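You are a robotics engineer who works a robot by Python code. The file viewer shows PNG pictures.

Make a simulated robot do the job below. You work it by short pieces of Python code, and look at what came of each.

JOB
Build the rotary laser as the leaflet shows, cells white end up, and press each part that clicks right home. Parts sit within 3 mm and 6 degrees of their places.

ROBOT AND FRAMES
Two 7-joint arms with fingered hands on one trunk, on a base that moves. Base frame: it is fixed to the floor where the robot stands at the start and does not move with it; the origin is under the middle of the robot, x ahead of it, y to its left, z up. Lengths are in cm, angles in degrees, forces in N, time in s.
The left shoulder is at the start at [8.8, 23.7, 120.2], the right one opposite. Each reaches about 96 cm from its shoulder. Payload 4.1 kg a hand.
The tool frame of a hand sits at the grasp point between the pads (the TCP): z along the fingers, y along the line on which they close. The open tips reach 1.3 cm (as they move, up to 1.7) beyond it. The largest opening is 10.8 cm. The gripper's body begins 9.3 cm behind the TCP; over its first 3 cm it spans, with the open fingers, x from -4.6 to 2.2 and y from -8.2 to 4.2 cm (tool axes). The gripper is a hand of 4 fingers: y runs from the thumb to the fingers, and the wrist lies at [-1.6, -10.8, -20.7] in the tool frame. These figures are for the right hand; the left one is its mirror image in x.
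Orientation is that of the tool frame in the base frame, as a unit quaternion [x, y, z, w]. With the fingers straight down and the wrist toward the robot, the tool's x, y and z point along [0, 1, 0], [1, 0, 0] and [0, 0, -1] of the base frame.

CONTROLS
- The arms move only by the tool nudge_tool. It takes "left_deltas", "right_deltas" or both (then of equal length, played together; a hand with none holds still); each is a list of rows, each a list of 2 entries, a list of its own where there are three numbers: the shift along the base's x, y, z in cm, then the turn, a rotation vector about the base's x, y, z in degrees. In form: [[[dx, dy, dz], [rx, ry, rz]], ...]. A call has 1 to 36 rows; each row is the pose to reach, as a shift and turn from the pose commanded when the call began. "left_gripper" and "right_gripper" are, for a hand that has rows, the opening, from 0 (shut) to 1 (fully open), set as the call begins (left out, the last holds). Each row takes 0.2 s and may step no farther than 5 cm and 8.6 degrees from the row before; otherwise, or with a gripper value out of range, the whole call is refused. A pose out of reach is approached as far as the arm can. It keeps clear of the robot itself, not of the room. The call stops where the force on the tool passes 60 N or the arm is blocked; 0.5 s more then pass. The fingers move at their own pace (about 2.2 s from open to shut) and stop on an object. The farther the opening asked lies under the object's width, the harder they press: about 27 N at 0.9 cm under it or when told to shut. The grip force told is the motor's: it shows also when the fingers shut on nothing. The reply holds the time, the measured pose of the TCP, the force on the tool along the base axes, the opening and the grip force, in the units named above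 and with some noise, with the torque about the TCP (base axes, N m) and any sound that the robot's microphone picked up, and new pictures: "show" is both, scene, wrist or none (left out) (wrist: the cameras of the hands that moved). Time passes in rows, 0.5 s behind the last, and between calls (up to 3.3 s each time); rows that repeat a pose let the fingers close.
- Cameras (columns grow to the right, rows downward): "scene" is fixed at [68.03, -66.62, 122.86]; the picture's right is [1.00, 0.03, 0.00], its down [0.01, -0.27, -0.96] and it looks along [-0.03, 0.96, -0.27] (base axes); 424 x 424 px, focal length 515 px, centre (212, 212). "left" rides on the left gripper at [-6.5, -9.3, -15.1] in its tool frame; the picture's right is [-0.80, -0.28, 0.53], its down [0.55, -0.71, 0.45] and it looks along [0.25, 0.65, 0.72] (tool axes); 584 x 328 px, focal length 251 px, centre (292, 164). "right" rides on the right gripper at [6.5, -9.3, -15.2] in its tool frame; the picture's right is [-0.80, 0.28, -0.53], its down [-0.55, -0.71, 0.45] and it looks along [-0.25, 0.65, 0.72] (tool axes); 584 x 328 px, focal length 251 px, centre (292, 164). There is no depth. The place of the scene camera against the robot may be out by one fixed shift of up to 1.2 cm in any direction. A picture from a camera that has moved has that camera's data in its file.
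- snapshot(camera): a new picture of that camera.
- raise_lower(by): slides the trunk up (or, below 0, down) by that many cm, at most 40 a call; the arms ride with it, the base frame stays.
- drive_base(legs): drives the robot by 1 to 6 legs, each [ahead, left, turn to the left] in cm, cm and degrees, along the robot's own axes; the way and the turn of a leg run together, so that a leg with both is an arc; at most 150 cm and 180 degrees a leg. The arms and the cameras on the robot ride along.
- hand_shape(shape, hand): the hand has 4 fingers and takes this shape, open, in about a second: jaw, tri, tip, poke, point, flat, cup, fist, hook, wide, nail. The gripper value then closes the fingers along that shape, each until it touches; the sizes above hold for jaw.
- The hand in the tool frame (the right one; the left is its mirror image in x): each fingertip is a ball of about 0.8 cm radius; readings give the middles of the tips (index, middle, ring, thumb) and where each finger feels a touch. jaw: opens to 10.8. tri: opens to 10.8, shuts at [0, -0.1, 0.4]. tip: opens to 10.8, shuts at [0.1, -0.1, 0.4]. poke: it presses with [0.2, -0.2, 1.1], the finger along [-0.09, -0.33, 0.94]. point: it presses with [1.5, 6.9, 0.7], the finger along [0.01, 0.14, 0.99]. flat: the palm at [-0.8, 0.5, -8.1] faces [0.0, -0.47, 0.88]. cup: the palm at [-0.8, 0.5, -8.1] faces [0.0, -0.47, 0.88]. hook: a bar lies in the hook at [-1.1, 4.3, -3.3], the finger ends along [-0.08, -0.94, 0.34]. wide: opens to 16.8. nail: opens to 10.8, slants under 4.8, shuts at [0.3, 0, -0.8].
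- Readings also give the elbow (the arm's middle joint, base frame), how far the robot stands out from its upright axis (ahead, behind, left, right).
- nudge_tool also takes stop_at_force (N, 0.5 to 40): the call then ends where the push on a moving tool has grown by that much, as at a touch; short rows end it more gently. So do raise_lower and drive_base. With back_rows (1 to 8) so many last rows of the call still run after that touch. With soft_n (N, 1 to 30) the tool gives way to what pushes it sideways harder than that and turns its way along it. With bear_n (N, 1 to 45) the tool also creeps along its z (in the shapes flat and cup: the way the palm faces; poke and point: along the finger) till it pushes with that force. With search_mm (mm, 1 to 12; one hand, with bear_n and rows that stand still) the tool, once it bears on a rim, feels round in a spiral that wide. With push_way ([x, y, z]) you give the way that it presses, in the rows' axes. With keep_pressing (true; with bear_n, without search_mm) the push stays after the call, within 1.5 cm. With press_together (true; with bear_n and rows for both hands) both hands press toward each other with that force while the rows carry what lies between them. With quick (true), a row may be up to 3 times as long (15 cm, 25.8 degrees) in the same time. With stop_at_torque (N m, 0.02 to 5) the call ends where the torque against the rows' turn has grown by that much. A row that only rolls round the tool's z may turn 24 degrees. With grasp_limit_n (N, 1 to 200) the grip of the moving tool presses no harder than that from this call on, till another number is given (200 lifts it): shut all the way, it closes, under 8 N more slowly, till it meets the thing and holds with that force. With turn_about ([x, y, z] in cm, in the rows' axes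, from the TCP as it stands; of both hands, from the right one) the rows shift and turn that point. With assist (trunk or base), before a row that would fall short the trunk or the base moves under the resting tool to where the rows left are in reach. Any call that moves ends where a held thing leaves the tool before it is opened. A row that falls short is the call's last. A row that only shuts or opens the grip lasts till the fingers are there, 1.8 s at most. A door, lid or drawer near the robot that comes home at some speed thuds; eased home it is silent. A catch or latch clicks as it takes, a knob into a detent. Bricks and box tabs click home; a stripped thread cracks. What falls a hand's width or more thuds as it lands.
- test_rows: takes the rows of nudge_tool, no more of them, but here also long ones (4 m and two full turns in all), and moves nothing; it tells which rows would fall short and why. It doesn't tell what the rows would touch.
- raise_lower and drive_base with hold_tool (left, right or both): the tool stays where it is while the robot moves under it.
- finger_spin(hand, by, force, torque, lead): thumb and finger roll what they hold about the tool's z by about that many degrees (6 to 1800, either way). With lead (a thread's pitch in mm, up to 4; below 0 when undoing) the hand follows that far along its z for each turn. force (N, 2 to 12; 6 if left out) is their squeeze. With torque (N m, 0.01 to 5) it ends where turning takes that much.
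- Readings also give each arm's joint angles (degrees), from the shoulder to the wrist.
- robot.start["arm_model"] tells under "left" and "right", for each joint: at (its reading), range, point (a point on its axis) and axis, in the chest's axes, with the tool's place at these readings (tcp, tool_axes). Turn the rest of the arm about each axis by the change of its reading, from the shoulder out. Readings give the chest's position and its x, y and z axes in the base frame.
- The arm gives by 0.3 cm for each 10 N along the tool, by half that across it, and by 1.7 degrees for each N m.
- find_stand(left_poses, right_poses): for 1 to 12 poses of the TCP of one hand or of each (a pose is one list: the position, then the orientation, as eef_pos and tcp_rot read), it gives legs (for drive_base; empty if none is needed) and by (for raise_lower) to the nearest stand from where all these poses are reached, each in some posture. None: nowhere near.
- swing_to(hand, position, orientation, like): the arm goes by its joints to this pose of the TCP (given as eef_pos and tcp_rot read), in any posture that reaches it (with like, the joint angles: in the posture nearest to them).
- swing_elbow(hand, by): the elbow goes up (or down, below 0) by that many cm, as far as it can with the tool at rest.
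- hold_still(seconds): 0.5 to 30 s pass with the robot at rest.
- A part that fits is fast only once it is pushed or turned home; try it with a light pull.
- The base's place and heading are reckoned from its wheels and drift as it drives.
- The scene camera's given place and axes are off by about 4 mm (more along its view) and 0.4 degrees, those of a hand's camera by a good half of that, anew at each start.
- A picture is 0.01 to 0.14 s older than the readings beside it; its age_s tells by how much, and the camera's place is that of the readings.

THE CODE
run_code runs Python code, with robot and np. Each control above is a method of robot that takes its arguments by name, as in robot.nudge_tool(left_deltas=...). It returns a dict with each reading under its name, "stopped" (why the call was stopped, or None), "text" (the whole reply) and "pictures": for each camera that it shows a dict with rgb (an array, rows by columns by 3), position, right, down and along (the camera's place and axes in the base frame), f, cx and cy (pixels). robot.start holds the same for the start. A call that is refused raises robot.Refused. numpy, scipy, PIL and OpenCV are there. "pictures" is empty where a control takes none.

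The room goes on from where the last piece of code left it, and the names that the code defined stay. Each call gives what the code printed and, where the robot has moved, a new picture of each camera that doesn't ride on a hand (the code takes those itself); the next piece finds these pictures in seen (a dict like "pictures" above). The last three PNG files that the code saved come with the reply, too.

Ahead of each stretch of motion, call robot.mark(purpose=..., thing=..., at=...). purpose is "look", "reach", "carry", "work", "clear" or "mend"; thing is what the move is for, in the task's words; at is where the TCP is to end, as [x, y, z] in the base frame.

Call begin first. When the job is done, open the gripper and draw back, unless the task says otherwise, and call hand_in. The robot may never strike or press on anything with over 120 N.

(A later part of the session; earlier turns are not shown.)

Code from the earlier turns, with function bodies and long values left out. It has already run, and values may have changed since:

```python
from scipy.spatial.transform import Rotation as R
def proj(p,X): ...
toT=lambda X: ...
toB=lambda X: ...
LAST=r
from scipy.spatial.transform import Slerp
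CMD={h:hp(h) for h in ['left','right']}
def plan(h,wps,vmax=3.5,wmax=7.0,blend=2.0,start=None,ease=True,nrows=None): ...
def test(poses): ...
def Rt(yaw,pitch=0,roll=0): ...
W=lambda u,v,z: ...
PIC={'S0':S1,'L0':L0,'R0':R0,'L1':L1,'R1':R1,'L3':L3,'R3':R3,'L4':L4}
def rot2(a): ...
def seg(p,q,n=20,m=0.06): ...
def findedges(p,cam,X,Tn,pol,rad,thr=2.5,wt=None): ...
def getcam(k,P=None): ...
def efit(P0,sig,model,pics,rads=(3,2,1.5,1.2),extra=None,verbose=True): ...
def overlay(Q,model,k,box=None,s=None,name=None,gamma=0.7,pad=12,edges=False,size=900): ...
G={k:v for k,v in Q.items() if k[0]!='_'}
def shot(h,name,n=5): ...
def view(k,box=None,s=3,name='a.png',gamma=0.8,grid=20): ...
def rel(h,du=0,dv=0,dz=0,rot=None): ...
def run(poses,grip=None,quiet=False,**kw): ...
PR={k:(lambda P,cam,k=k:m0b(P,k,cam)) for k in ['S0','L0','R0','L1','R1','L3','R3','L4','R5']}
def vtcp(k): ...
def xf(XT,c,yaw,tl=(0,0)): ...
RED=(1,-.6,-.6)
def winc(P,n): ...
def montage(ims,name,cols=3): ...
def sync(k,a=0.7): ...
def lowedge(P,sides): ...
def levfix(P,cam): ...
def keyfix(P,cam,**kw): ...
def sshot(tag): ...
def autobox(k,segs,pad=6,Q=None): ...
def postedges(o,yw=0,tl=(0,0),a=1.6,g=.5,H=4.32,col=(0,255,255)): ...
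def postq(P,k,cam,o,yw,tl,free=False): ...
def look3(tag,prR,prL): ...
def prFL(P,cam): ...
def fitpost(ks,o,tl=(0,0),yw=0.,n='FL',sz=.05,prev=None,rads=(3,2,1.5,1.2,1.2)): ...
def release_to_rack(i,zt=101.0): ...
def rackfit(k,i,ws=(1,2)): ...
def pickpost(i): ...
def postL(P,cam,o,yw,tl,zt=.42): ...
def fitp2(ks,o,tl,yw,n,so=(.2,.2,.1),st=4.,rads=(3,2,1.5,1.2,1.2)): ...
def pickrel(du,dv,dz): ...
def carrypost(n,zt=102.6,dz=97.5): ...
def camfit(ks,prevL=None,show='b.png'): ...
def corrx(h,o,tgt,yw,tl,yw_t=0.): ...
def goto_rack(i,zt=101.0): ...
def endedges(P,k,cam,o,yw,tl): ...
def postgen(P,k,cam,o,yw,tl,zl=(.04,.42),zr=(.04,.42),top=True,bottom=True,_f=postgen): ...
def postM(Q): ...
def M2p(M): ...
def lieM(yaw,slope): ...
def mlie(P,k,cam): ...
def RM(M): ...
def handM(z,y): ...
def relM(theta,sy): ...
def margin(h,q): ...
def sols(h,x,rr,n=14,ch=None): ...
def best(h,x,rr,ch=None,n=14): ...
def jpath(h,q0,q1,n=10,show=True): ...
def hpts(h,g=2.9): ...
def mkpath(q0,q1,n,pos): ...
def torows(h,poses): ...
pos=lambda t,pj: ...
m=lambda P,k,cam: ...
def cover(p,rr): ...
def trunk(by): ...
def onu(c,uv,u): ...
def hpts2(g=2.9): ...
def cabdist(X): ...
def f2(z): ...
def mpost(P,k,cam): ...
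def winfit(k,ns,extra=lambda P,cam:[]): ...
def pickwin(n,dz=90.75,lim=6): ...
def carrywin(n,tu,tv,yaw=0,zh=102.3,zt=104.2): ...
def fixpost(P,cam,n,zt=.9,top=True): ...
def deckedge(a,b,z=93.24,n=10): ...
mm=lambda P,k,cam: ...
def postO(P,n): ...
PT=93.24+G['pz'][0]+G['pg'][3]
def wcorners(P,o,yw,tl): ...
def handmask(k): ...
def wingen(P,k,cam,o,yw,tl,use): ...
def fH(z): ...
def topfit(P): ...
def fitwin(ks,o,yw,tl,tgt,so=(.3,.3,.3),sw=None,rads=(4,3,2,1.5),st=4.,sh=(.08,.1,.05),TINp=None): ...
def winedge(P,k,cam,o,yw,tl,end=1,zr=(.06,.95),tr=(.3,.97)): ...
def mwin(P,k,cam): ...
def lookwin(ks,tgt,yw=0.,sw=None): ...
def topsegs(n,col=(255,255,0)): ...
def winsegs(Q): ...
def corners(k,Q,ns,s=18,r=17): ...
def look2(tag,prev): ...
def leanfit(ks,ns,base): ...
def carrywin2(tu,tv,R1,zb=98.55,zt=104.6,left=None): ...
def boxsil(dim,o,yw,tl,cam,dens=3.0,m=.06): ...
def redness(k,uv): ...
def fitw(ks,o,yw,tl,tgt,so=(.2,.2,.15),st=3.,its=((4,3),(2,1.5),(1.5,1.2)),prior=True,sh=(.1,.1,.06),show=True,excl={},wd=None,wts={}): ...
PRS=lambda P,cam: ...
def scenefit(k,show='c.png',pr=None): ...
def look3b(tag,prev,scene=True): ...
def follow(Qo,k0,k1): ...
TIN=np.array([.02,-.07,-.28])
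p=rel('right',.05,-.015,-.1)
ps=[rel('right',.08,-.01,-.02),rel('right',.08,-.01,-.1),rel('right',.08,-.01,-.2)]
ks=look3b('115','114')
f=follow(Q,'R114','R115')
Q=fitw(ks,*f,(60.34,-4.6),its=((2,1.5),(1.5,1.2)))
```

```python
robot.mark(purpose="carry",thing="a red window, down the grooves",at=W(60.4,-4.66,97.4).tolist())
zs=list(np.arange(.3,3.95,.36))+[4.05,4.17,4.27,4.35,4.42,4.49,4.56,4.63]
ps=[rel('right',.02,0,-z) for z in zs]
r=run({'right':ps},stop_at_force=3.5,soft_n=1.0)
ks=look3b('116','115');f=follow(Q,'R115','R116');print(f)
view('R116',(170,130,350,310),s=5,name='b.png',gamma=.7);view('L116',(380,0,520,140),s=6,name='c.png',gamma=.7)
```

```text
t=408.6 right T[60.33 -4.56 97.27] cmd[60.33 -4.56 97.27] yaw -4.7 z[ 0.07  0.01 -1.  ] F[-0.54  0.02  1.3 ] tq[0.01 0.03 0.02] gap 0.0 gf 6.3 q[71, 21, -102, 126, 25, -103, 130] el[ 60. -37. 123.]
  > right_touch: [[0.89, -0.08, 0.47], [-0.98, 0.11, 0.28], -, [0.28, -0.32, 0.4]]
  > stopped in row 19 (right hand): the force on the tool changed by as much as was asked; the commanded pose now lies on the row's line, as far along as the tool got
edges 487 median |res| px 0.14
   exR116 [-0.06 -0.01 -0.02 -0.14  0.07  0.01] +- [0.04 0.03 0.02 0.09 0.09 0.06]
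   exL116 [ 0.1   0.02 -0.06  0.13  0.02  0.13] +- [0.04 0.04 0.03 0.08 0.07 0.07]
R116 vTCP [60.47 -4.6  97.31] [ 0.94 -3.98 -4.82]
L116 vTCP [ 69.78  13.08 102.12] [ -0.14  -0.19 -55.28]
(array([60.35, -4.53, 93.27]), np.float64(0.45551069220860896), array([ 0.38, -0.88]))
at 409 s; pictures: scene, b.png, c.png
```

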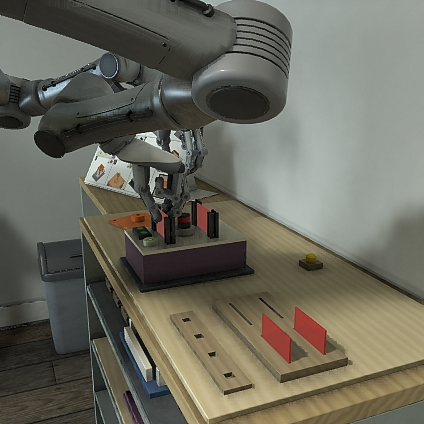

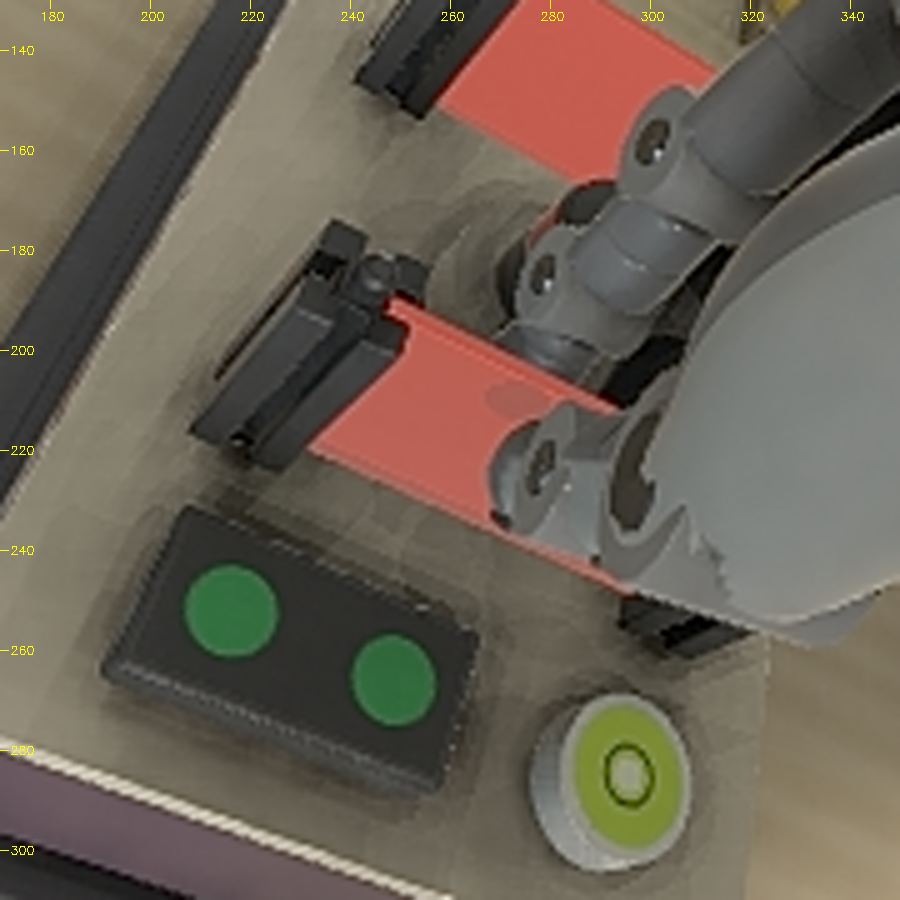

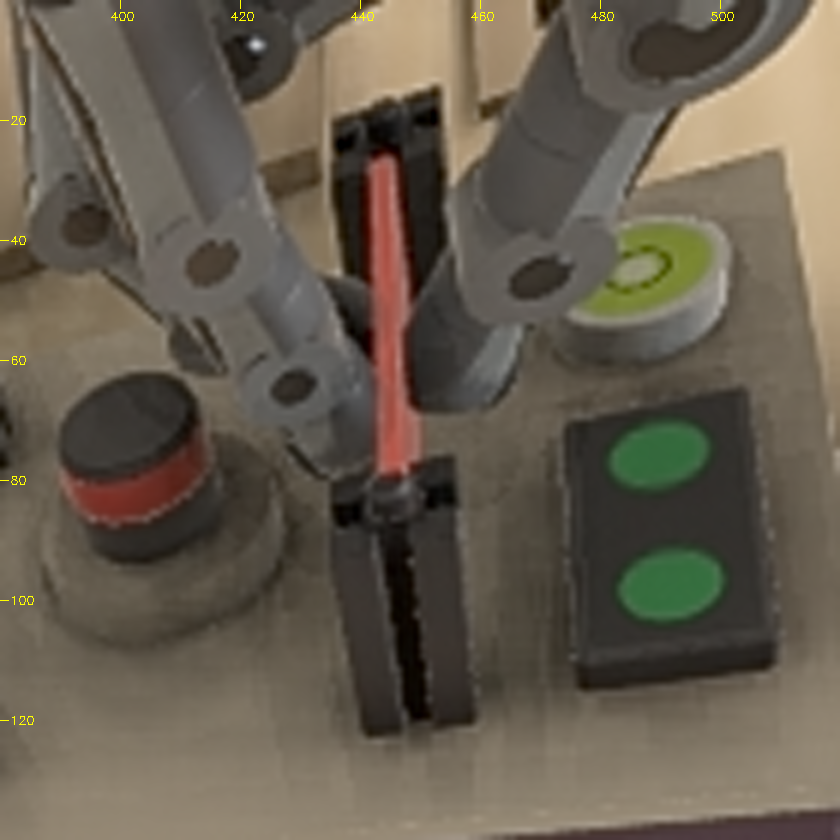

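```python
robot.mark(purpose="work",thing="a red window, pressed home",at=W(60.4,-4.6,97.2).tolist())
ps=[rel('right',0,0,-z) for z in [.06,.11,.15,.19,.22,.25,.28]]
r=run({'right':ps},stop_at_force=5.2,soft_n=1.0)
print(r['text'][-600:])
```

```text
t=410.2 right T[60.34 -4.56 97.24] cmd[60.34 -4.56 97.16] yaw -4.7 z[ 0.07  0.01 -1.  ] F[-0.08 -0.18  2.6 ] tq[ 0.01 -0.01 -0.02] gap 0.0 gf 6.4 q[71, 21, -102, 126, 25, -103, 130] el[ 60. -37. 123.]
  > right_touch: [[0.95, -0.06, 0.48], [-1.02, 0.15, 0.34], -, [0.13, -0.33, 0.41]]
ght_fingertips: [[0.99, 0.51, 0.44], [-0.87, 0.75, 0.41], [-2.75, -0.49, -7.03], [0.11, -0.89, 0.33]]
right_touch: [[0.95, -0.06, 0.48], [-1.02, 0.15, 0.34], -, [0.13, -0.33, 0.41]]
right_joint angles: [71.0, 20.7, -101.8, 126.1, 25.4, -103.0, 130.1]
right_elbow: [69.5, -9.78, 122.76]
right joints allow a turn about the tool's z of: [40.0, -250.0]
trunk travel left (down, up): [-85.1, 8.9]
robot x, y, heading: [17.56, -3.23, 23.4]
stands out: [60.9, 28.9, 61.6, 34.7]
chest position: [17.84, -2.9, 134.36]
chest axes: [[0.9165, 0.3999, -0.0033], [-0.3999, 0.9165, -0.0014], [0.0025, 0.0026, 1.0]]
at 410 s; pictures: scene
```

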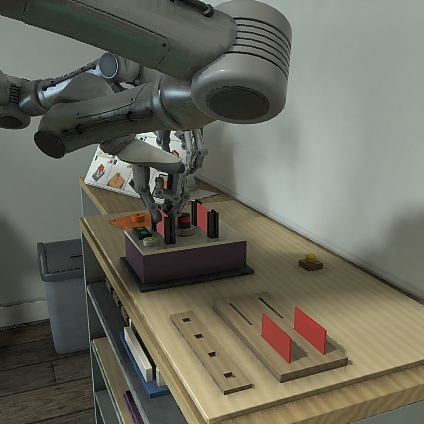

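```python
ps=[rel('right',0,0,-z) for z in [.05,.1,.14,.14,.14]]
r=run({'right':ps},stop_at_force=6)
```

```text
t=411.4 right T[60.4  -4.51 97.29] cmd[60.34 -4.56 97.02] yaw -4.7 z[ 0.07  0.02 -1.  ] F[-0.81 -1.83  6.5 ] tq[ 0.03 -0.   -0.01] gap 0.0 gf 5.7 q[71, 21, -102, 126, 25, -103, 130] el[ 60. -37. 123.]
  > right_mean force: [0.78, -1.69, 6.17]
  > right_touch: [[0.84, -0.07, 0.38], [-0.97, 0.07, 0.27], -, [0.19, -0.31, 0.46]]
at 411 s; pictures: scene
```

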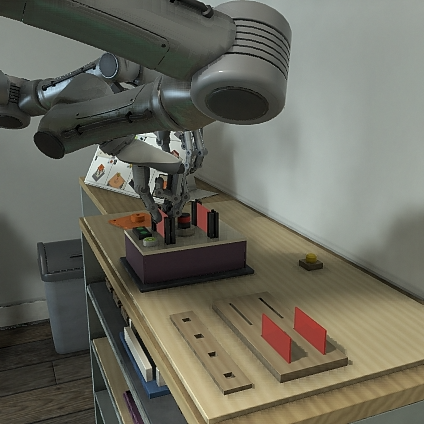

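```python
robot.mark(purpose="clear",thing="a red window",at=W(60.4,-4.6,100.5).tolist())
p=rel('right',0,0,.2)
r=run({'right':[p,p,p]},grip={'right':0.12})
print(r.get('right_touch'),r['right_fingertips'])
wc=winc(G,4)
wp=[(*rel('right',0,0,3.2),1.6),(W(62,-12,102),Rt(-2,-2)),(W(wc[0]+.03,wc[1],97.5),Rt(0)),(W(wc[0]+.03,wc[1],93.4),Rt(0),2)]
ps=plan('right',wp,vmax=4.2,blend=2);t=test({'right':ps})
```

```text
t=412.5 right T[60.38 -4.48 97.38] cmd[60.34 -4.56 97.22] yaw -4.7 z[ 0.07  0.01 -1.  ] F[-0.4  -0.15 -0.2 ] tq[ 0.01 -0.01 -0.01] gap 0.93 gf 0.0 q[71, 21, -102, 126, 25, -103, 130] el[ 59. -37. 123.]
  > right_mean force: [0.35, -0.4, 0.65]
None [[1.02, 1.32, 0.49], [-0.89, 1.42, 0.44], [-2.8, -0.57, -6.77], [0.02, -1.53, 0.41]]
15 rows: every row is in reach
right fingertips at the last pose, as now bent (base frame): [[80.1, -4.6, 93.1], [80.9, -6.4, 93.1], [79.9, -8.9, 100.0], [77.8, -6.8, 93.1]]
at 413 s; pictures: scene
```

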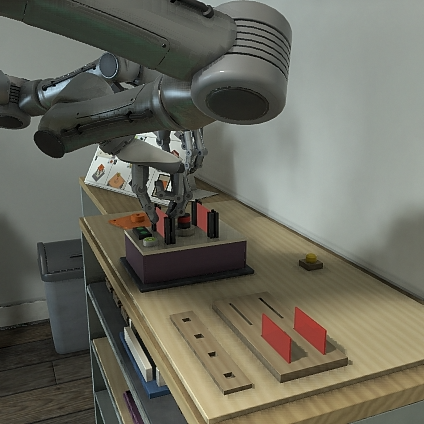

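```python
robot.mark(purpose="reach",thing="a red window",at=W(wc[0],wc[1],90.75).tolist())
r=run({'right':ps},grip={'right':0.16})
shot('right','R117');Q=winfit('R117',[3,4])
sshot('117');view('S117',(100,130,400,400),s=4,name='b.png')
```

```text
t=416.8 right T[ 69.71 -37.98  93.5 ] cmd[ 69.9  -37.83  93.4 ] yaw -0.3 z[ 0.    0.01 -1.  ] F[ 0.06 -0.36 -0.5 ] tq[-0.01  0.01  0.  ] gap 1.86 gf 0.0 q[61, 70, -105, 123, 10, -53, 106] el[ 45. -65. 132.]
edges 33 median |res| px 0.18
   exR117 [ 0.01 -0.07  0.    0.01  0.02  0.03] +- [0.05 0.04 0.07 0.11 0.11 0.11]
vTCP [ 69.94 -38.05  93.37] [ 0.25  0.1  -0.26]
at 417 s; pictures: scene, a.png, b.png
```

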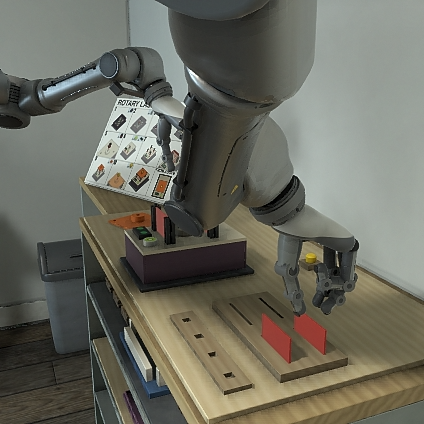

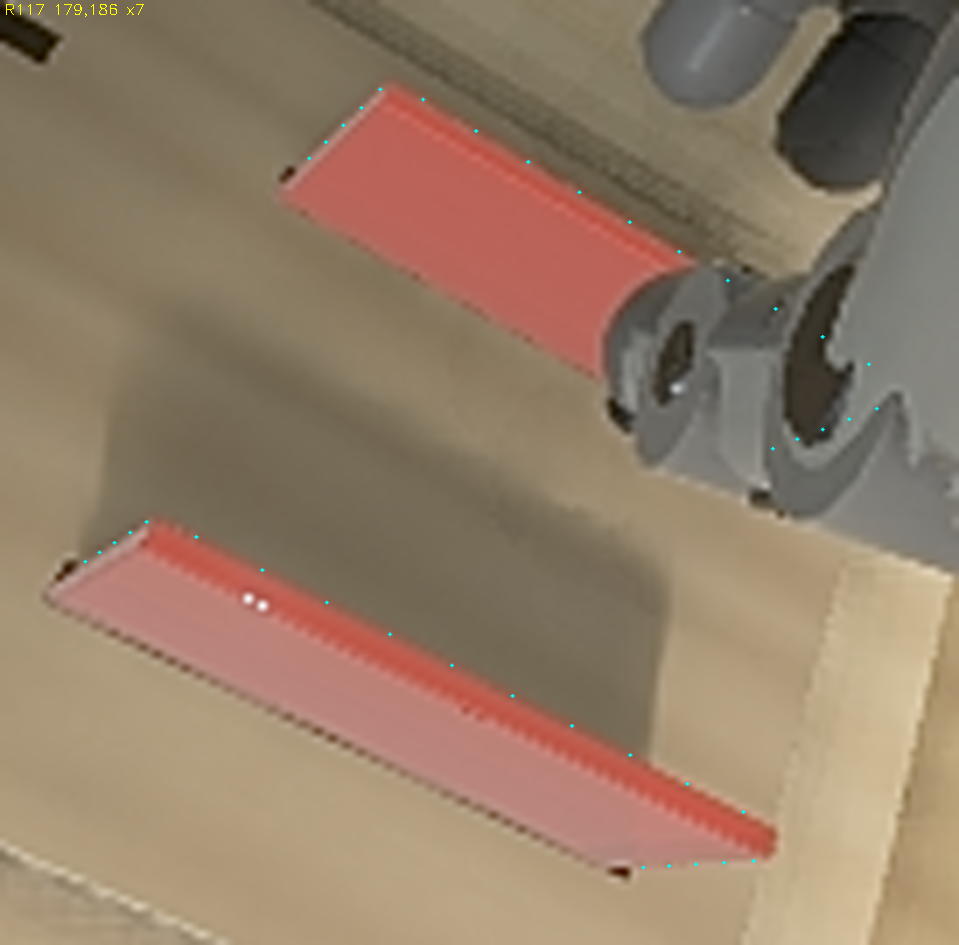

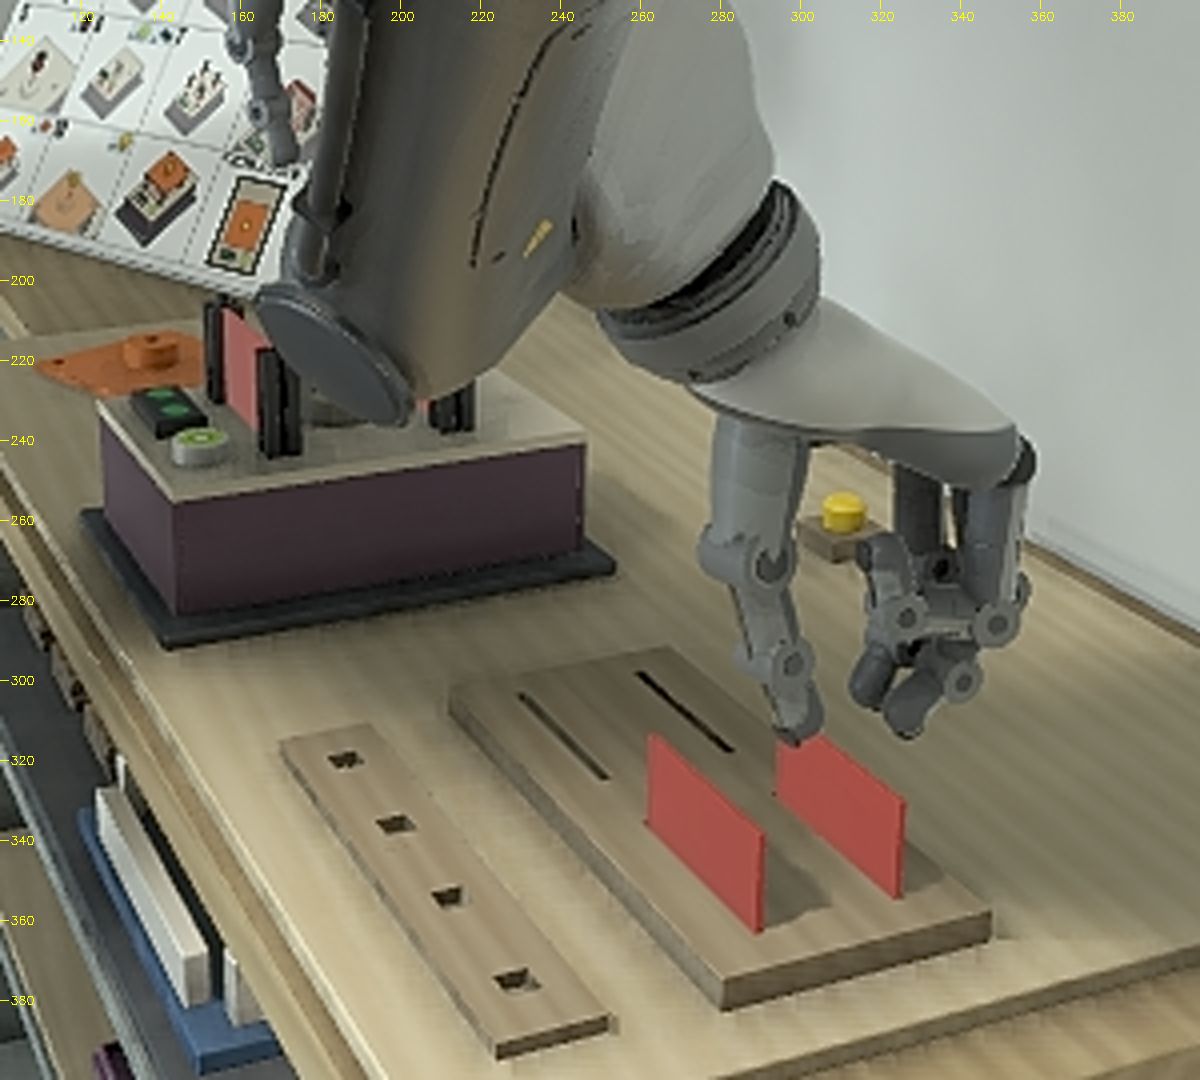

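```python
x,rr=vtcp('R115');INH=rr.inv().apply(W(60.28,-4.59,97.65)-x);print(INH)
sync('R117')
pickwin(4)
def winpath(tu,tv,R1,zb=98.6,zt=104.6):
    c,cr=CMD['right'];u,v,z=toT(c);sl=Slerp([0,1],R.concatenate([cr,R1]))
    e=toT(W(tu,tv,zb)-R1.apply(INH))
    wp=[(W(u,v,92.6),cr,1.0),(W(u,v,96.5),cr,3),(W(u+(e[0]-u)*.35,v+(e[1]-v)*.35,zt),sl(.45),4),(W(e[0],e[1],zt),R1),(toB(e),R1,1.2)]
    return plan('right',wp,vmax=4.2,wmax=7.8,blend=2)
ps=winpath(64.34,-0.6,Rt(86,-3.8));t=test({'right':ps})
```

```text
[-0.01 -0.4   4.03]
sync right [ 0.04 -0.21 -0.03] [ 0.25  0.1  -0.26]
t=418.3 right T[ 69.85 -37.52  90.75] cmd[ 69.9  -37.83  90.75] yaw -0.3 z[-0.    0.01 -1.  ] F[-0.07 -0.41 -0.2 ] tq[-0.01  0.    0.02] gap 1.86 gf 0.0 q[58, 68, -104, 120, 8, -53, 107] el[ 45. -65. 130.]
t=420.8 right T[ 69.85 -37.81  90.69] cmd[ 69.9  -37.83  90.75] yaw -0.2 z[-0.    0.01 -1.  ] F[ 0.59 -0.15  1.9 ] tq[ 0.03 -0.03  0.  ] gap 0.05 gf 6.2 q[58, 68, -104, 120, 8, -53, 107] el[ 45. -65. 129.]
  > right_mean force: [0.1, 0.18, 0.4]
  > right_touch: [[1.0, -0.06, 0.42], [-0.83, -0.01, 0.43], -, [0.13, -0.27, 0.37]]
[[0.92, 0.59, 0.43], [-0.93, 0.57, 0.35], [-2.77, -0.41, -7.13], [0.1, -0.87, 0.33]]
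18 rows: every row is in reach
right fingertips at the last pose, as now bent (base frame): [[57.7, 26.1, 102.4], [59.5, 26.8, 102.4], [61.8, 26.0, 109.8], [59.1, 25.0, 102.4]]
at 421 s; pictures: scene
```

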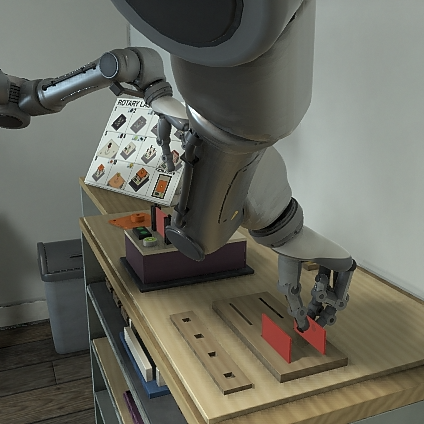

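```python
robot.mark(purpose="carry",thing="a red window",at=W(64.34,-0.6,97.4).tolist())
ps=winpath(64.34,-0.6,Rt(87.5,-3.8));r=run({'right':ps})
shot('right','R118');shot('left','L118');sshot('118')
view('R118',(0,0,584,328),s=3,name='a.png');view('L118',(254,0,584,230),s=4,name='b.png');print(LAST['right_fingertips'])
```

```text
t=425.9 right T[ 64.37  -0.13 102.64] cmd[ 64.34  -0.46 102.64] yaw 87.6 z[-0.    0.07 -1.  ] F[ 0.29  0.42 -0.1 ] tq[ 0.01 -0.02 -0.05] gap 0.1 gf 5.7 q[97, 33, -118, 113, 36, -9, 55] el[ 61. -40. 142.]
  > right_touch: [[0.99, 0.04, 0.31], [-0.96, -0.14, 0.38], -, [0.07, -0.35, 0.32]]
[[0.87, 0.64, 0.45], [-0.84, 0.46, 0.36], [-2.77, -0.41, -7.13], [0.07, -0.98, 0.38]]
at 426 s; pictures: scene, a.png, b.png
```

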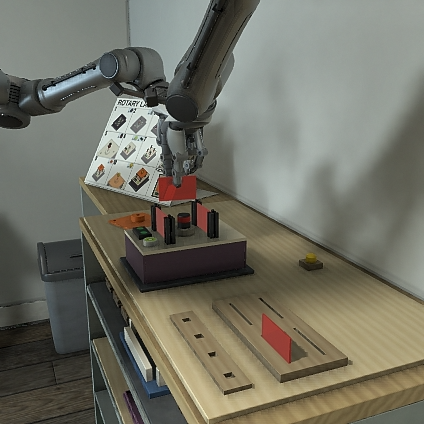

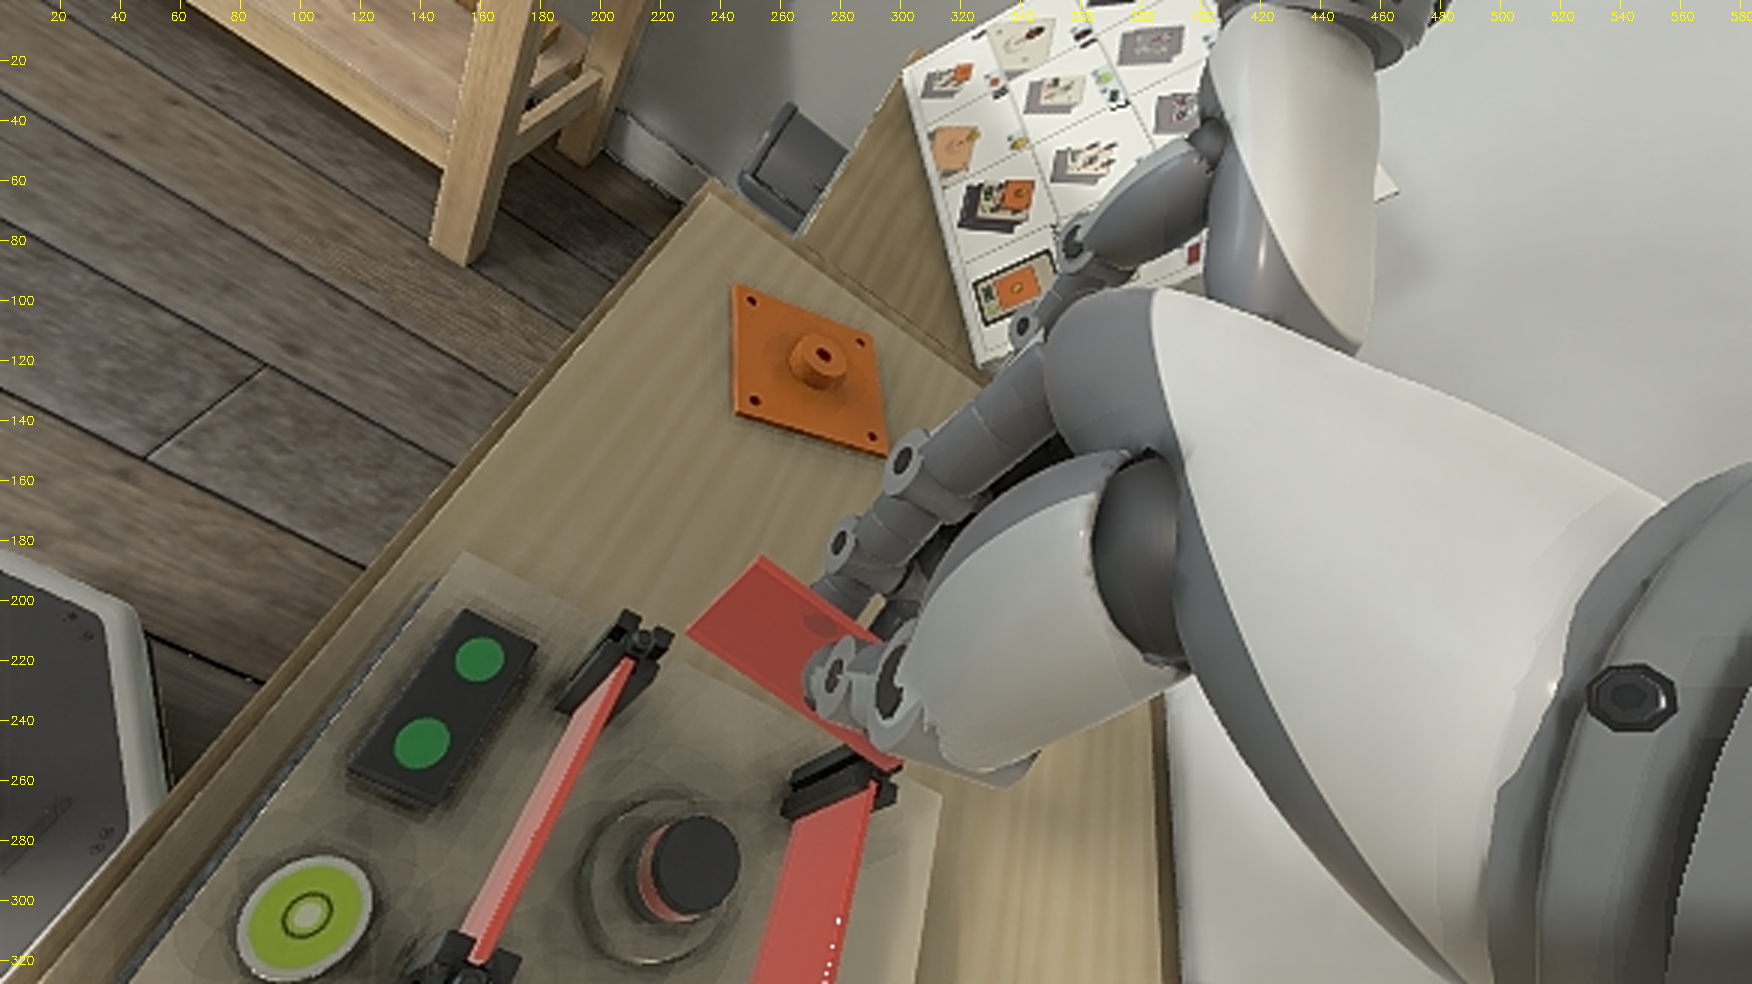

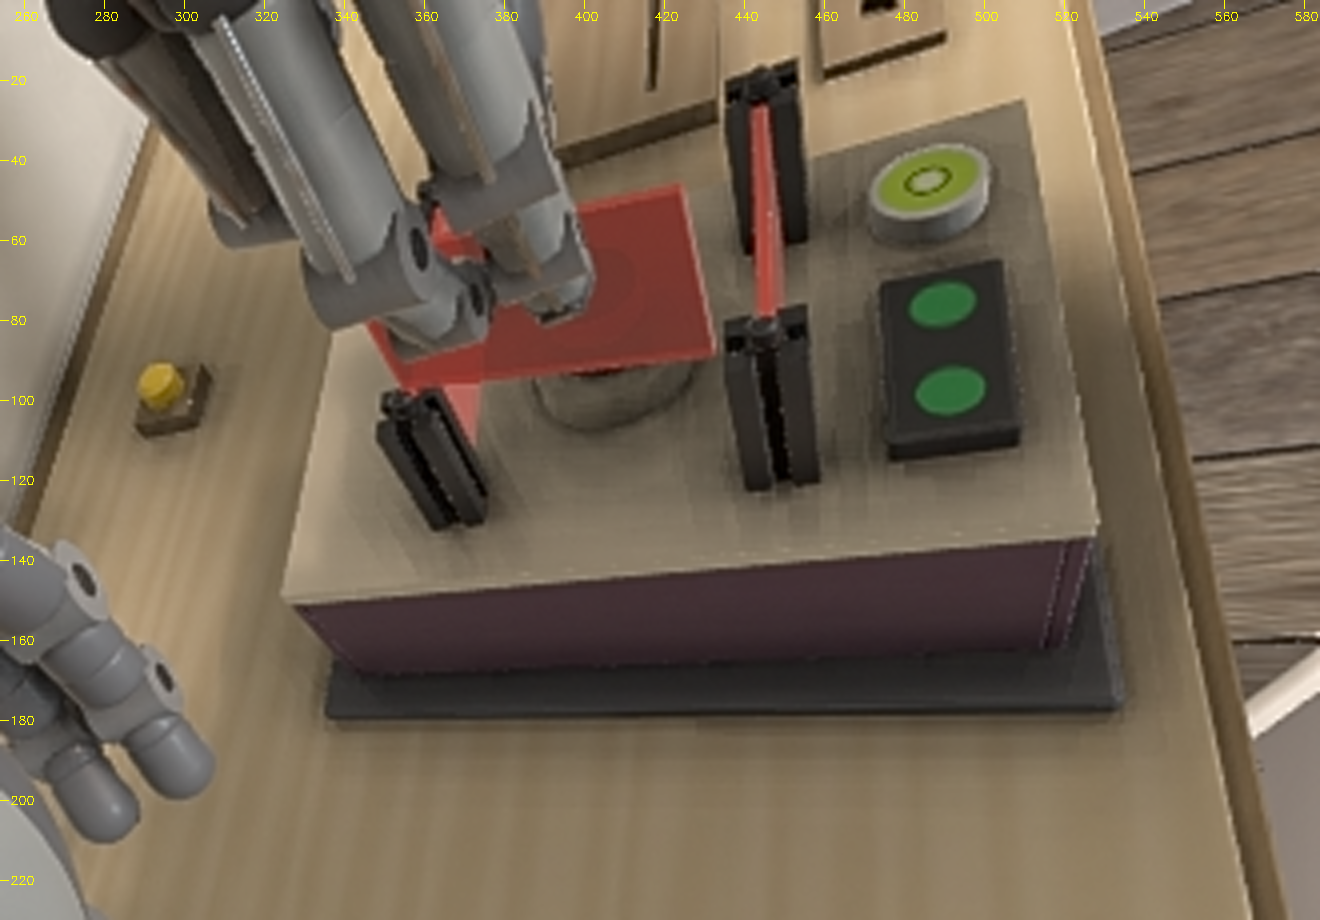

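```python
PR['R118']=lambda P,cam:fixpost(P,cam,'NL')+fixpost(P,cam,'FL',top=False)+keyfix(P,cam)+levfix(P,cam)+[deckedge((73.84,-3),(73.84,1.7),n=8),deckedge((73.5,1.9),(71,1.9),n=4),deckedge((59.5,1.9),(55,1.9),n=7)]
PR['L118']=lambda P,cam:[deckedge((73.84,-3),(73.84,1.7),n=8),deckedge((54.84,1.7),(54.84,-10.8),n=16)]+lowedge(P,(1,))+keyfix(P,cam)+levfix(P,cam)+sum([fixpost(P,cam,n) for n in ['FL','NL','NR']],[])
camfit(['R118','L118'],'L116');scenefit('S118',show=None)
x,rr=vtcp('R118');o=toT(x+rr.apply(INH));print(o)
Q=fitw(['R118','L118','S118'],o,84,(0,0),(64.34,-0.6),wts={'R':RED,'L':RED},so=(.2,.3,.15),its=((5,4,3),(3,2),(2,1.5)),show=False)
Q=fitw(['R118','L118','S118'],Q['o'],Q['yw'],Q['tl'],(64.34,-0.6),wts={'R':(.4,-1,0),'L':(.4,-1,0)},its=((2,1.5),(1.5,1.2)))
```

```text
edges 412 median |res| px 0.13
   exR118 [ 0.02 -0.03 -0.04 -0.03  0.03  0.06] +- [0.04 0.04 0.03 0.09 0.09 0.07]
   exL118 [ 0.09  0.02 -0.04  0.13  0.04  0.11] +- [0.04 0.04 0.03 0.08 0.08 0.06]
R118 vTCP [ 64.61  -0.15 102.56] [ 3.21 -3.11 87.34]
L118 vTCP [ 69.77  13.07 102.13] [ -0.14  -0.18 -55.28]
edges 236 median |res| px 0.19
   exS118 [-0.   -0.   -0.01 -0.    0.    0.01] +- [0.04 0.03 0.02 0.02 0.02 0.05]
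[64.6  -0.27 98.52]
edges 154 median |res| px 0.14
   o [64.78 -0.35 98.52] +- [0.01 0.01 0.01]
   yw 82.31 +- 0.34
   tl [-0.02  0.9 ] +- [0.27 0.35]
bottom ends [68.28 -0.83 98.53] [61.28  0.12 98.51] centre to target [-0.44 -0.25] above posts 0.69 in hand [-0.18 -0.11 -0.29]
edges 145 median |res| px 0.1
   o [64.79 -0.36 98.54] +- [0.01 0.01 0.01]
   yw 82.54 +- 0.4
   tl [-0.06  0.83] +- [0.29 0.37]
bottom ends [68.3  -0.82 98.55] [61.29  0.1  98.53] centre to target [-0.45 -0.24] above posts 0.7 in hand [-0.19 -0.12 -0.3 ]
at 426 s; pictures: b.png, a.png
```

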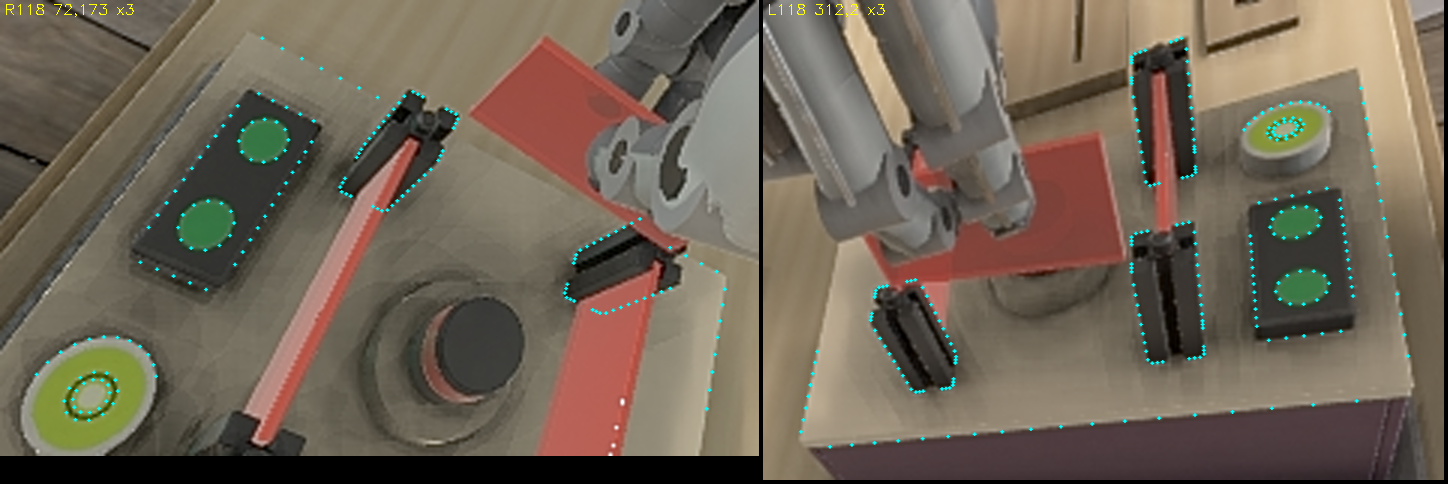

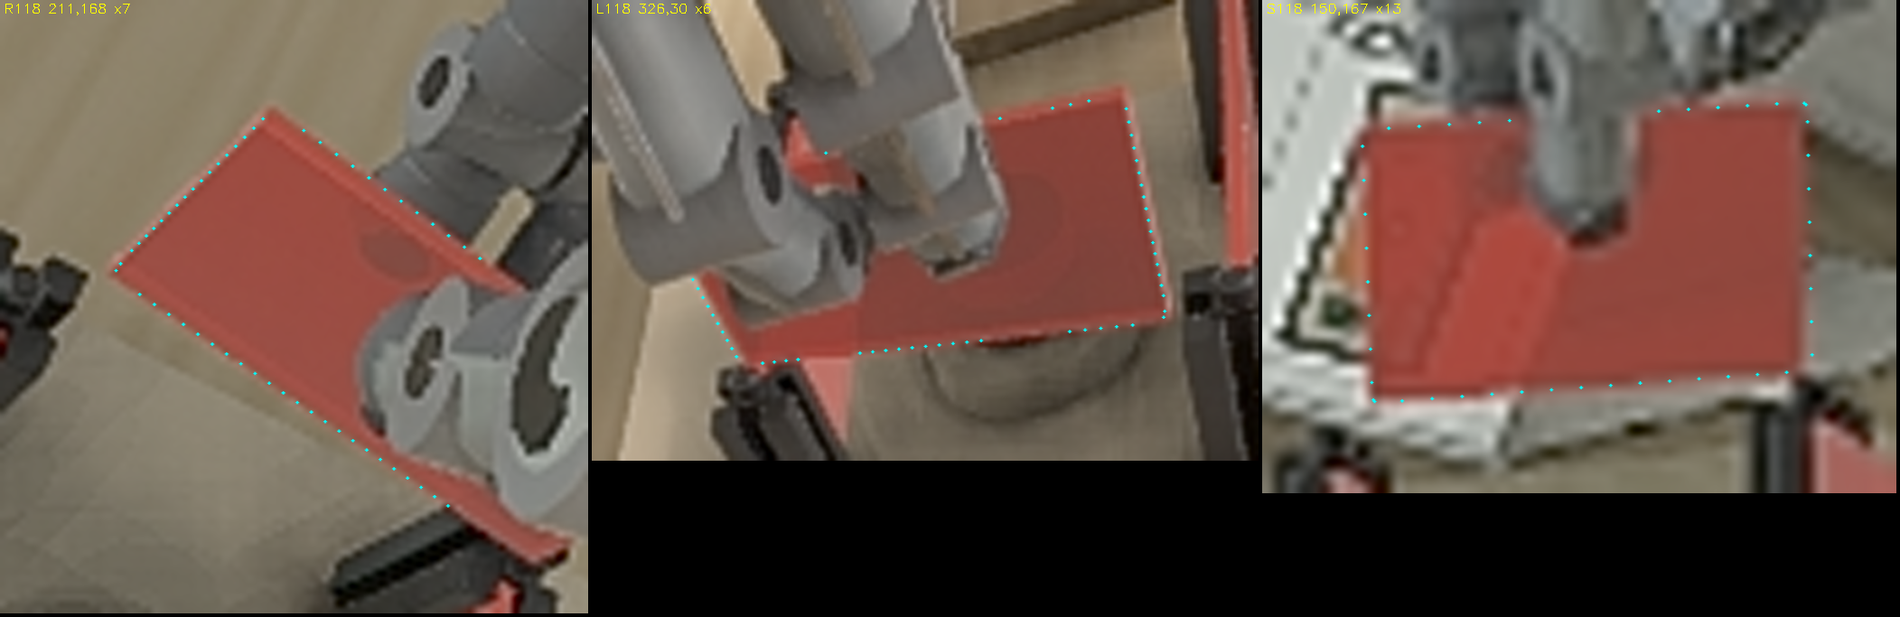

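```python
LUM=(-.3,-.59,-.11)
def boxface(dim,o,yw,tl,cam,dens=4.,m=.06):
    t,l,hh=dim;M=R.from_rotvec(np.radians([-tl[1],tl[0],0])).as_matrix()@rot2(yw);cl=M.T@(toT(cam['position'])-np.array(o,float))-[0,0,hh/2]
    x=np.sign(cl[0])*t/2;k=[np.array([x,a*l/2,b*hh/2]) for a,b in[(1,1),(-1,1),(-1,-1),(1,-1)]];out=[]
    for i in range(4):
        p,q=k[i],k[(i+1)%4]
        if np.cross(p,q)@cl<0:p,q=q,p
        out.append(seg(p+[0,0,hh/2],q+[0,0,hh/2],int(np.linalg.norm(p-q)*dens),m))
    return np.vstack([a for a,b in out]),np.vstack([b for a,b in out])
def fitf(ks,o,yw,tl,tgt,so=(.2,.2,.15),st=3.,its=((2,1.5),(1.5,1.2)),sh=(.1,.1,.06),show=True,wd=None,pol={}):
    P={**G,'o':np.array(o,float),'yw':float(yw),'tl':np.array(tl,float)}
    pri={'_'+k:np.copy(P[k]) for k in('o','yw','tl','wd')}
    WT={'R':LUM,'L':LUM,'S':LUM,**pol}
    x,rr=vtcp(ks[0]);ex=lambda P:(rr.inv().apply(toB(P['o']+postM(P)@[0,0,P['wd'][2]])-x)-TIN)/np.array(sh)
    for j,rads in enumerate(its):
        pts={}
        for k in ks:
            cam=getcam(k,P);X,Tn=(boxface if k[0]!='S' else boxsil)(P['wd'],P['o'],P['yw'],P['tl'],cam,dens=4 if k[0]!='S' else 3);Xw,Tw=xf((X,Tn),P['o'],P['yw'],P['tl'])
            e,n,ok=findedges(PIC[k],cam,Xw,Tw,1,rads[0],thr=7,wt=WT[k[0]]);uv=proj(cam,toB(Xw))
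            ok&=(redness(k,uv-1.8*n)>45)&(np.linalg.norm(e-uv,axis=1)<rads[0])
            pts[k]=(X[ok]/P['wd'],Tn[ok])
        mm=lambda P,k,cam:[('w',xf((pts[k][0]*P['wd'],pts[k][1]),P['o'],P['yw'],P['tl']),1,WT[k[0]])]
        P=efit({**{a:b for a,b in P.items() if a!='_M'},**pri},{'o':list(so),'yw':3.,'tl':[st,st],**({'wd':wd} if wd else {})},mm,ks,rads=rads,extra=ex,verbose=j==len(its)-1)
    k=wcorners(P,P['o'],P['yw'],P['tl']);a,b=(k[0]+k[3])/2,(k[1]+k[2])/2
    print('bottom ends',a.round(2),b.round(2),'centre to target',(np.array(tgt)-P['o'][:2]).round(2),'above posts',round(P['o'][2]-PT,2),'in hand',(ex(P)*sh+TIN).round(2))
    if show: montage([overlay(P,mm,k_,size=750,gamma=.7,pad=18 if k_[0]!='S' else 8) for k_ in ks],'a.png')
    return P
TIN=np.array([-.19,-.12,-.3])
Q1=fitf(['R118','L118','S118'],Q['o'],Q['yw'],Q['tl'],(64.34,-0.6),wd=[.02,.05,.05])
```

```text
edges 135 median |res| px 0.08
   o [64.7  -0.35 98.54] +- [0.02 0.01 0.02]
   yw 82.85 +- 0.33
   tl [0.19 0.41] +- [0.3  0.48]
   wd [0.29 7.03 4.33] +- [0.02 0.03 0.03]
bottom ends [68.19 -0.79 98.54] [61.21  0.08 98.55] centre to target [-0.36 -0.25] above posts 0.71 in hand [-0.12 -0.15 -0.33]
at 426 s; pictures: a.png
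```

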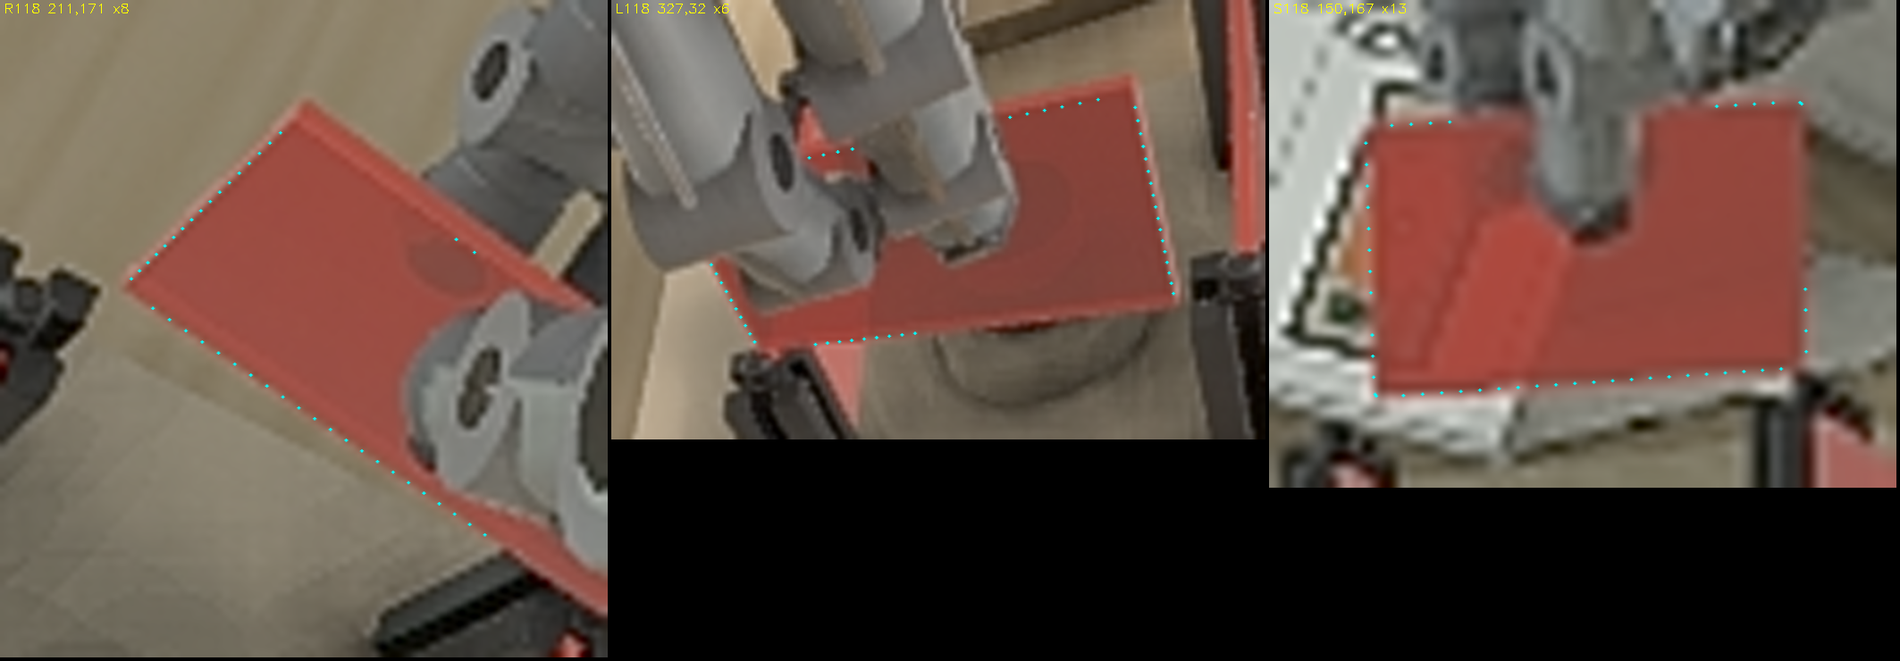

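```python
Q=Q1;TIN=np.array([-.13,-.15,-.33])
p=corrx('right',Q['o'],(64.37,-0.55,98.5),Q['yw'],Q['tl'],90)
r=run({'right':plan('right',[p],wmax=3.5,blend=1)})
ks=look3b('119','118');f=follow(Q,'R118','R119');print(f)
Q=fitf(ks,*f,(64.34,-0.6))
```

```text
t=427.2 right T[ 63.98  -0.8  102.74] cmd[ 64.01  -0.74 102.6 ] yaw 94.5 z[-0.01  0.07 -1.  ] F[0.75 0.21 0.2 ] tq[0.02 0.02 0.01] gap 0.1 gf 5.8 q[101, 32, -123, 112, 36, 0, 51] el[ 61. -39. 144.]
  > right_touch: [[1.02, 0.06, 0.39], [-0.91, -0.13, 0.3], -, [0.0, -0.37, 0.36]]
edges 420 median |res| px 0.14
   exR119 [ 0.04 -0.02  0.05 -0.08  0.11  0.1 ] +- [0.04 0.04 0.03 0.09 0.09 0.07]
   exL119 [ 0.1   0.01 -0.03  0.14  0.06  0.12] +- [0.04 0.04 0.03 0.08 0.08 0.06]
R119 vTCP [ 64.16  -0.62 102.76] [ 3.47 -3.11 94.32]
L119 vTCP [ 69.77  13.08 102.12] [ -0.16  -0.18 -55.3 ]
(array([64.29, -0.8 , 98.75]), np.float64(89.83940711602374), array([0.07, 0.32]))
edges 145 median |res| px 0.17
   o [64.38 -0.74 98.75] +- [0.02 0.01 0.02]
   yw 90.1 +- 0.38
   tl [-1.21  0.09] +- [0.32 0.31]
bottom ends [67.91 -0.73 98.82] [60.84 -0.75 98.67] centre to target [-0.04  0.14] above posts 0.92 in hand [-0.11 -0.1  -0.31]
at 427 s; pictures: scene, a.png
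```

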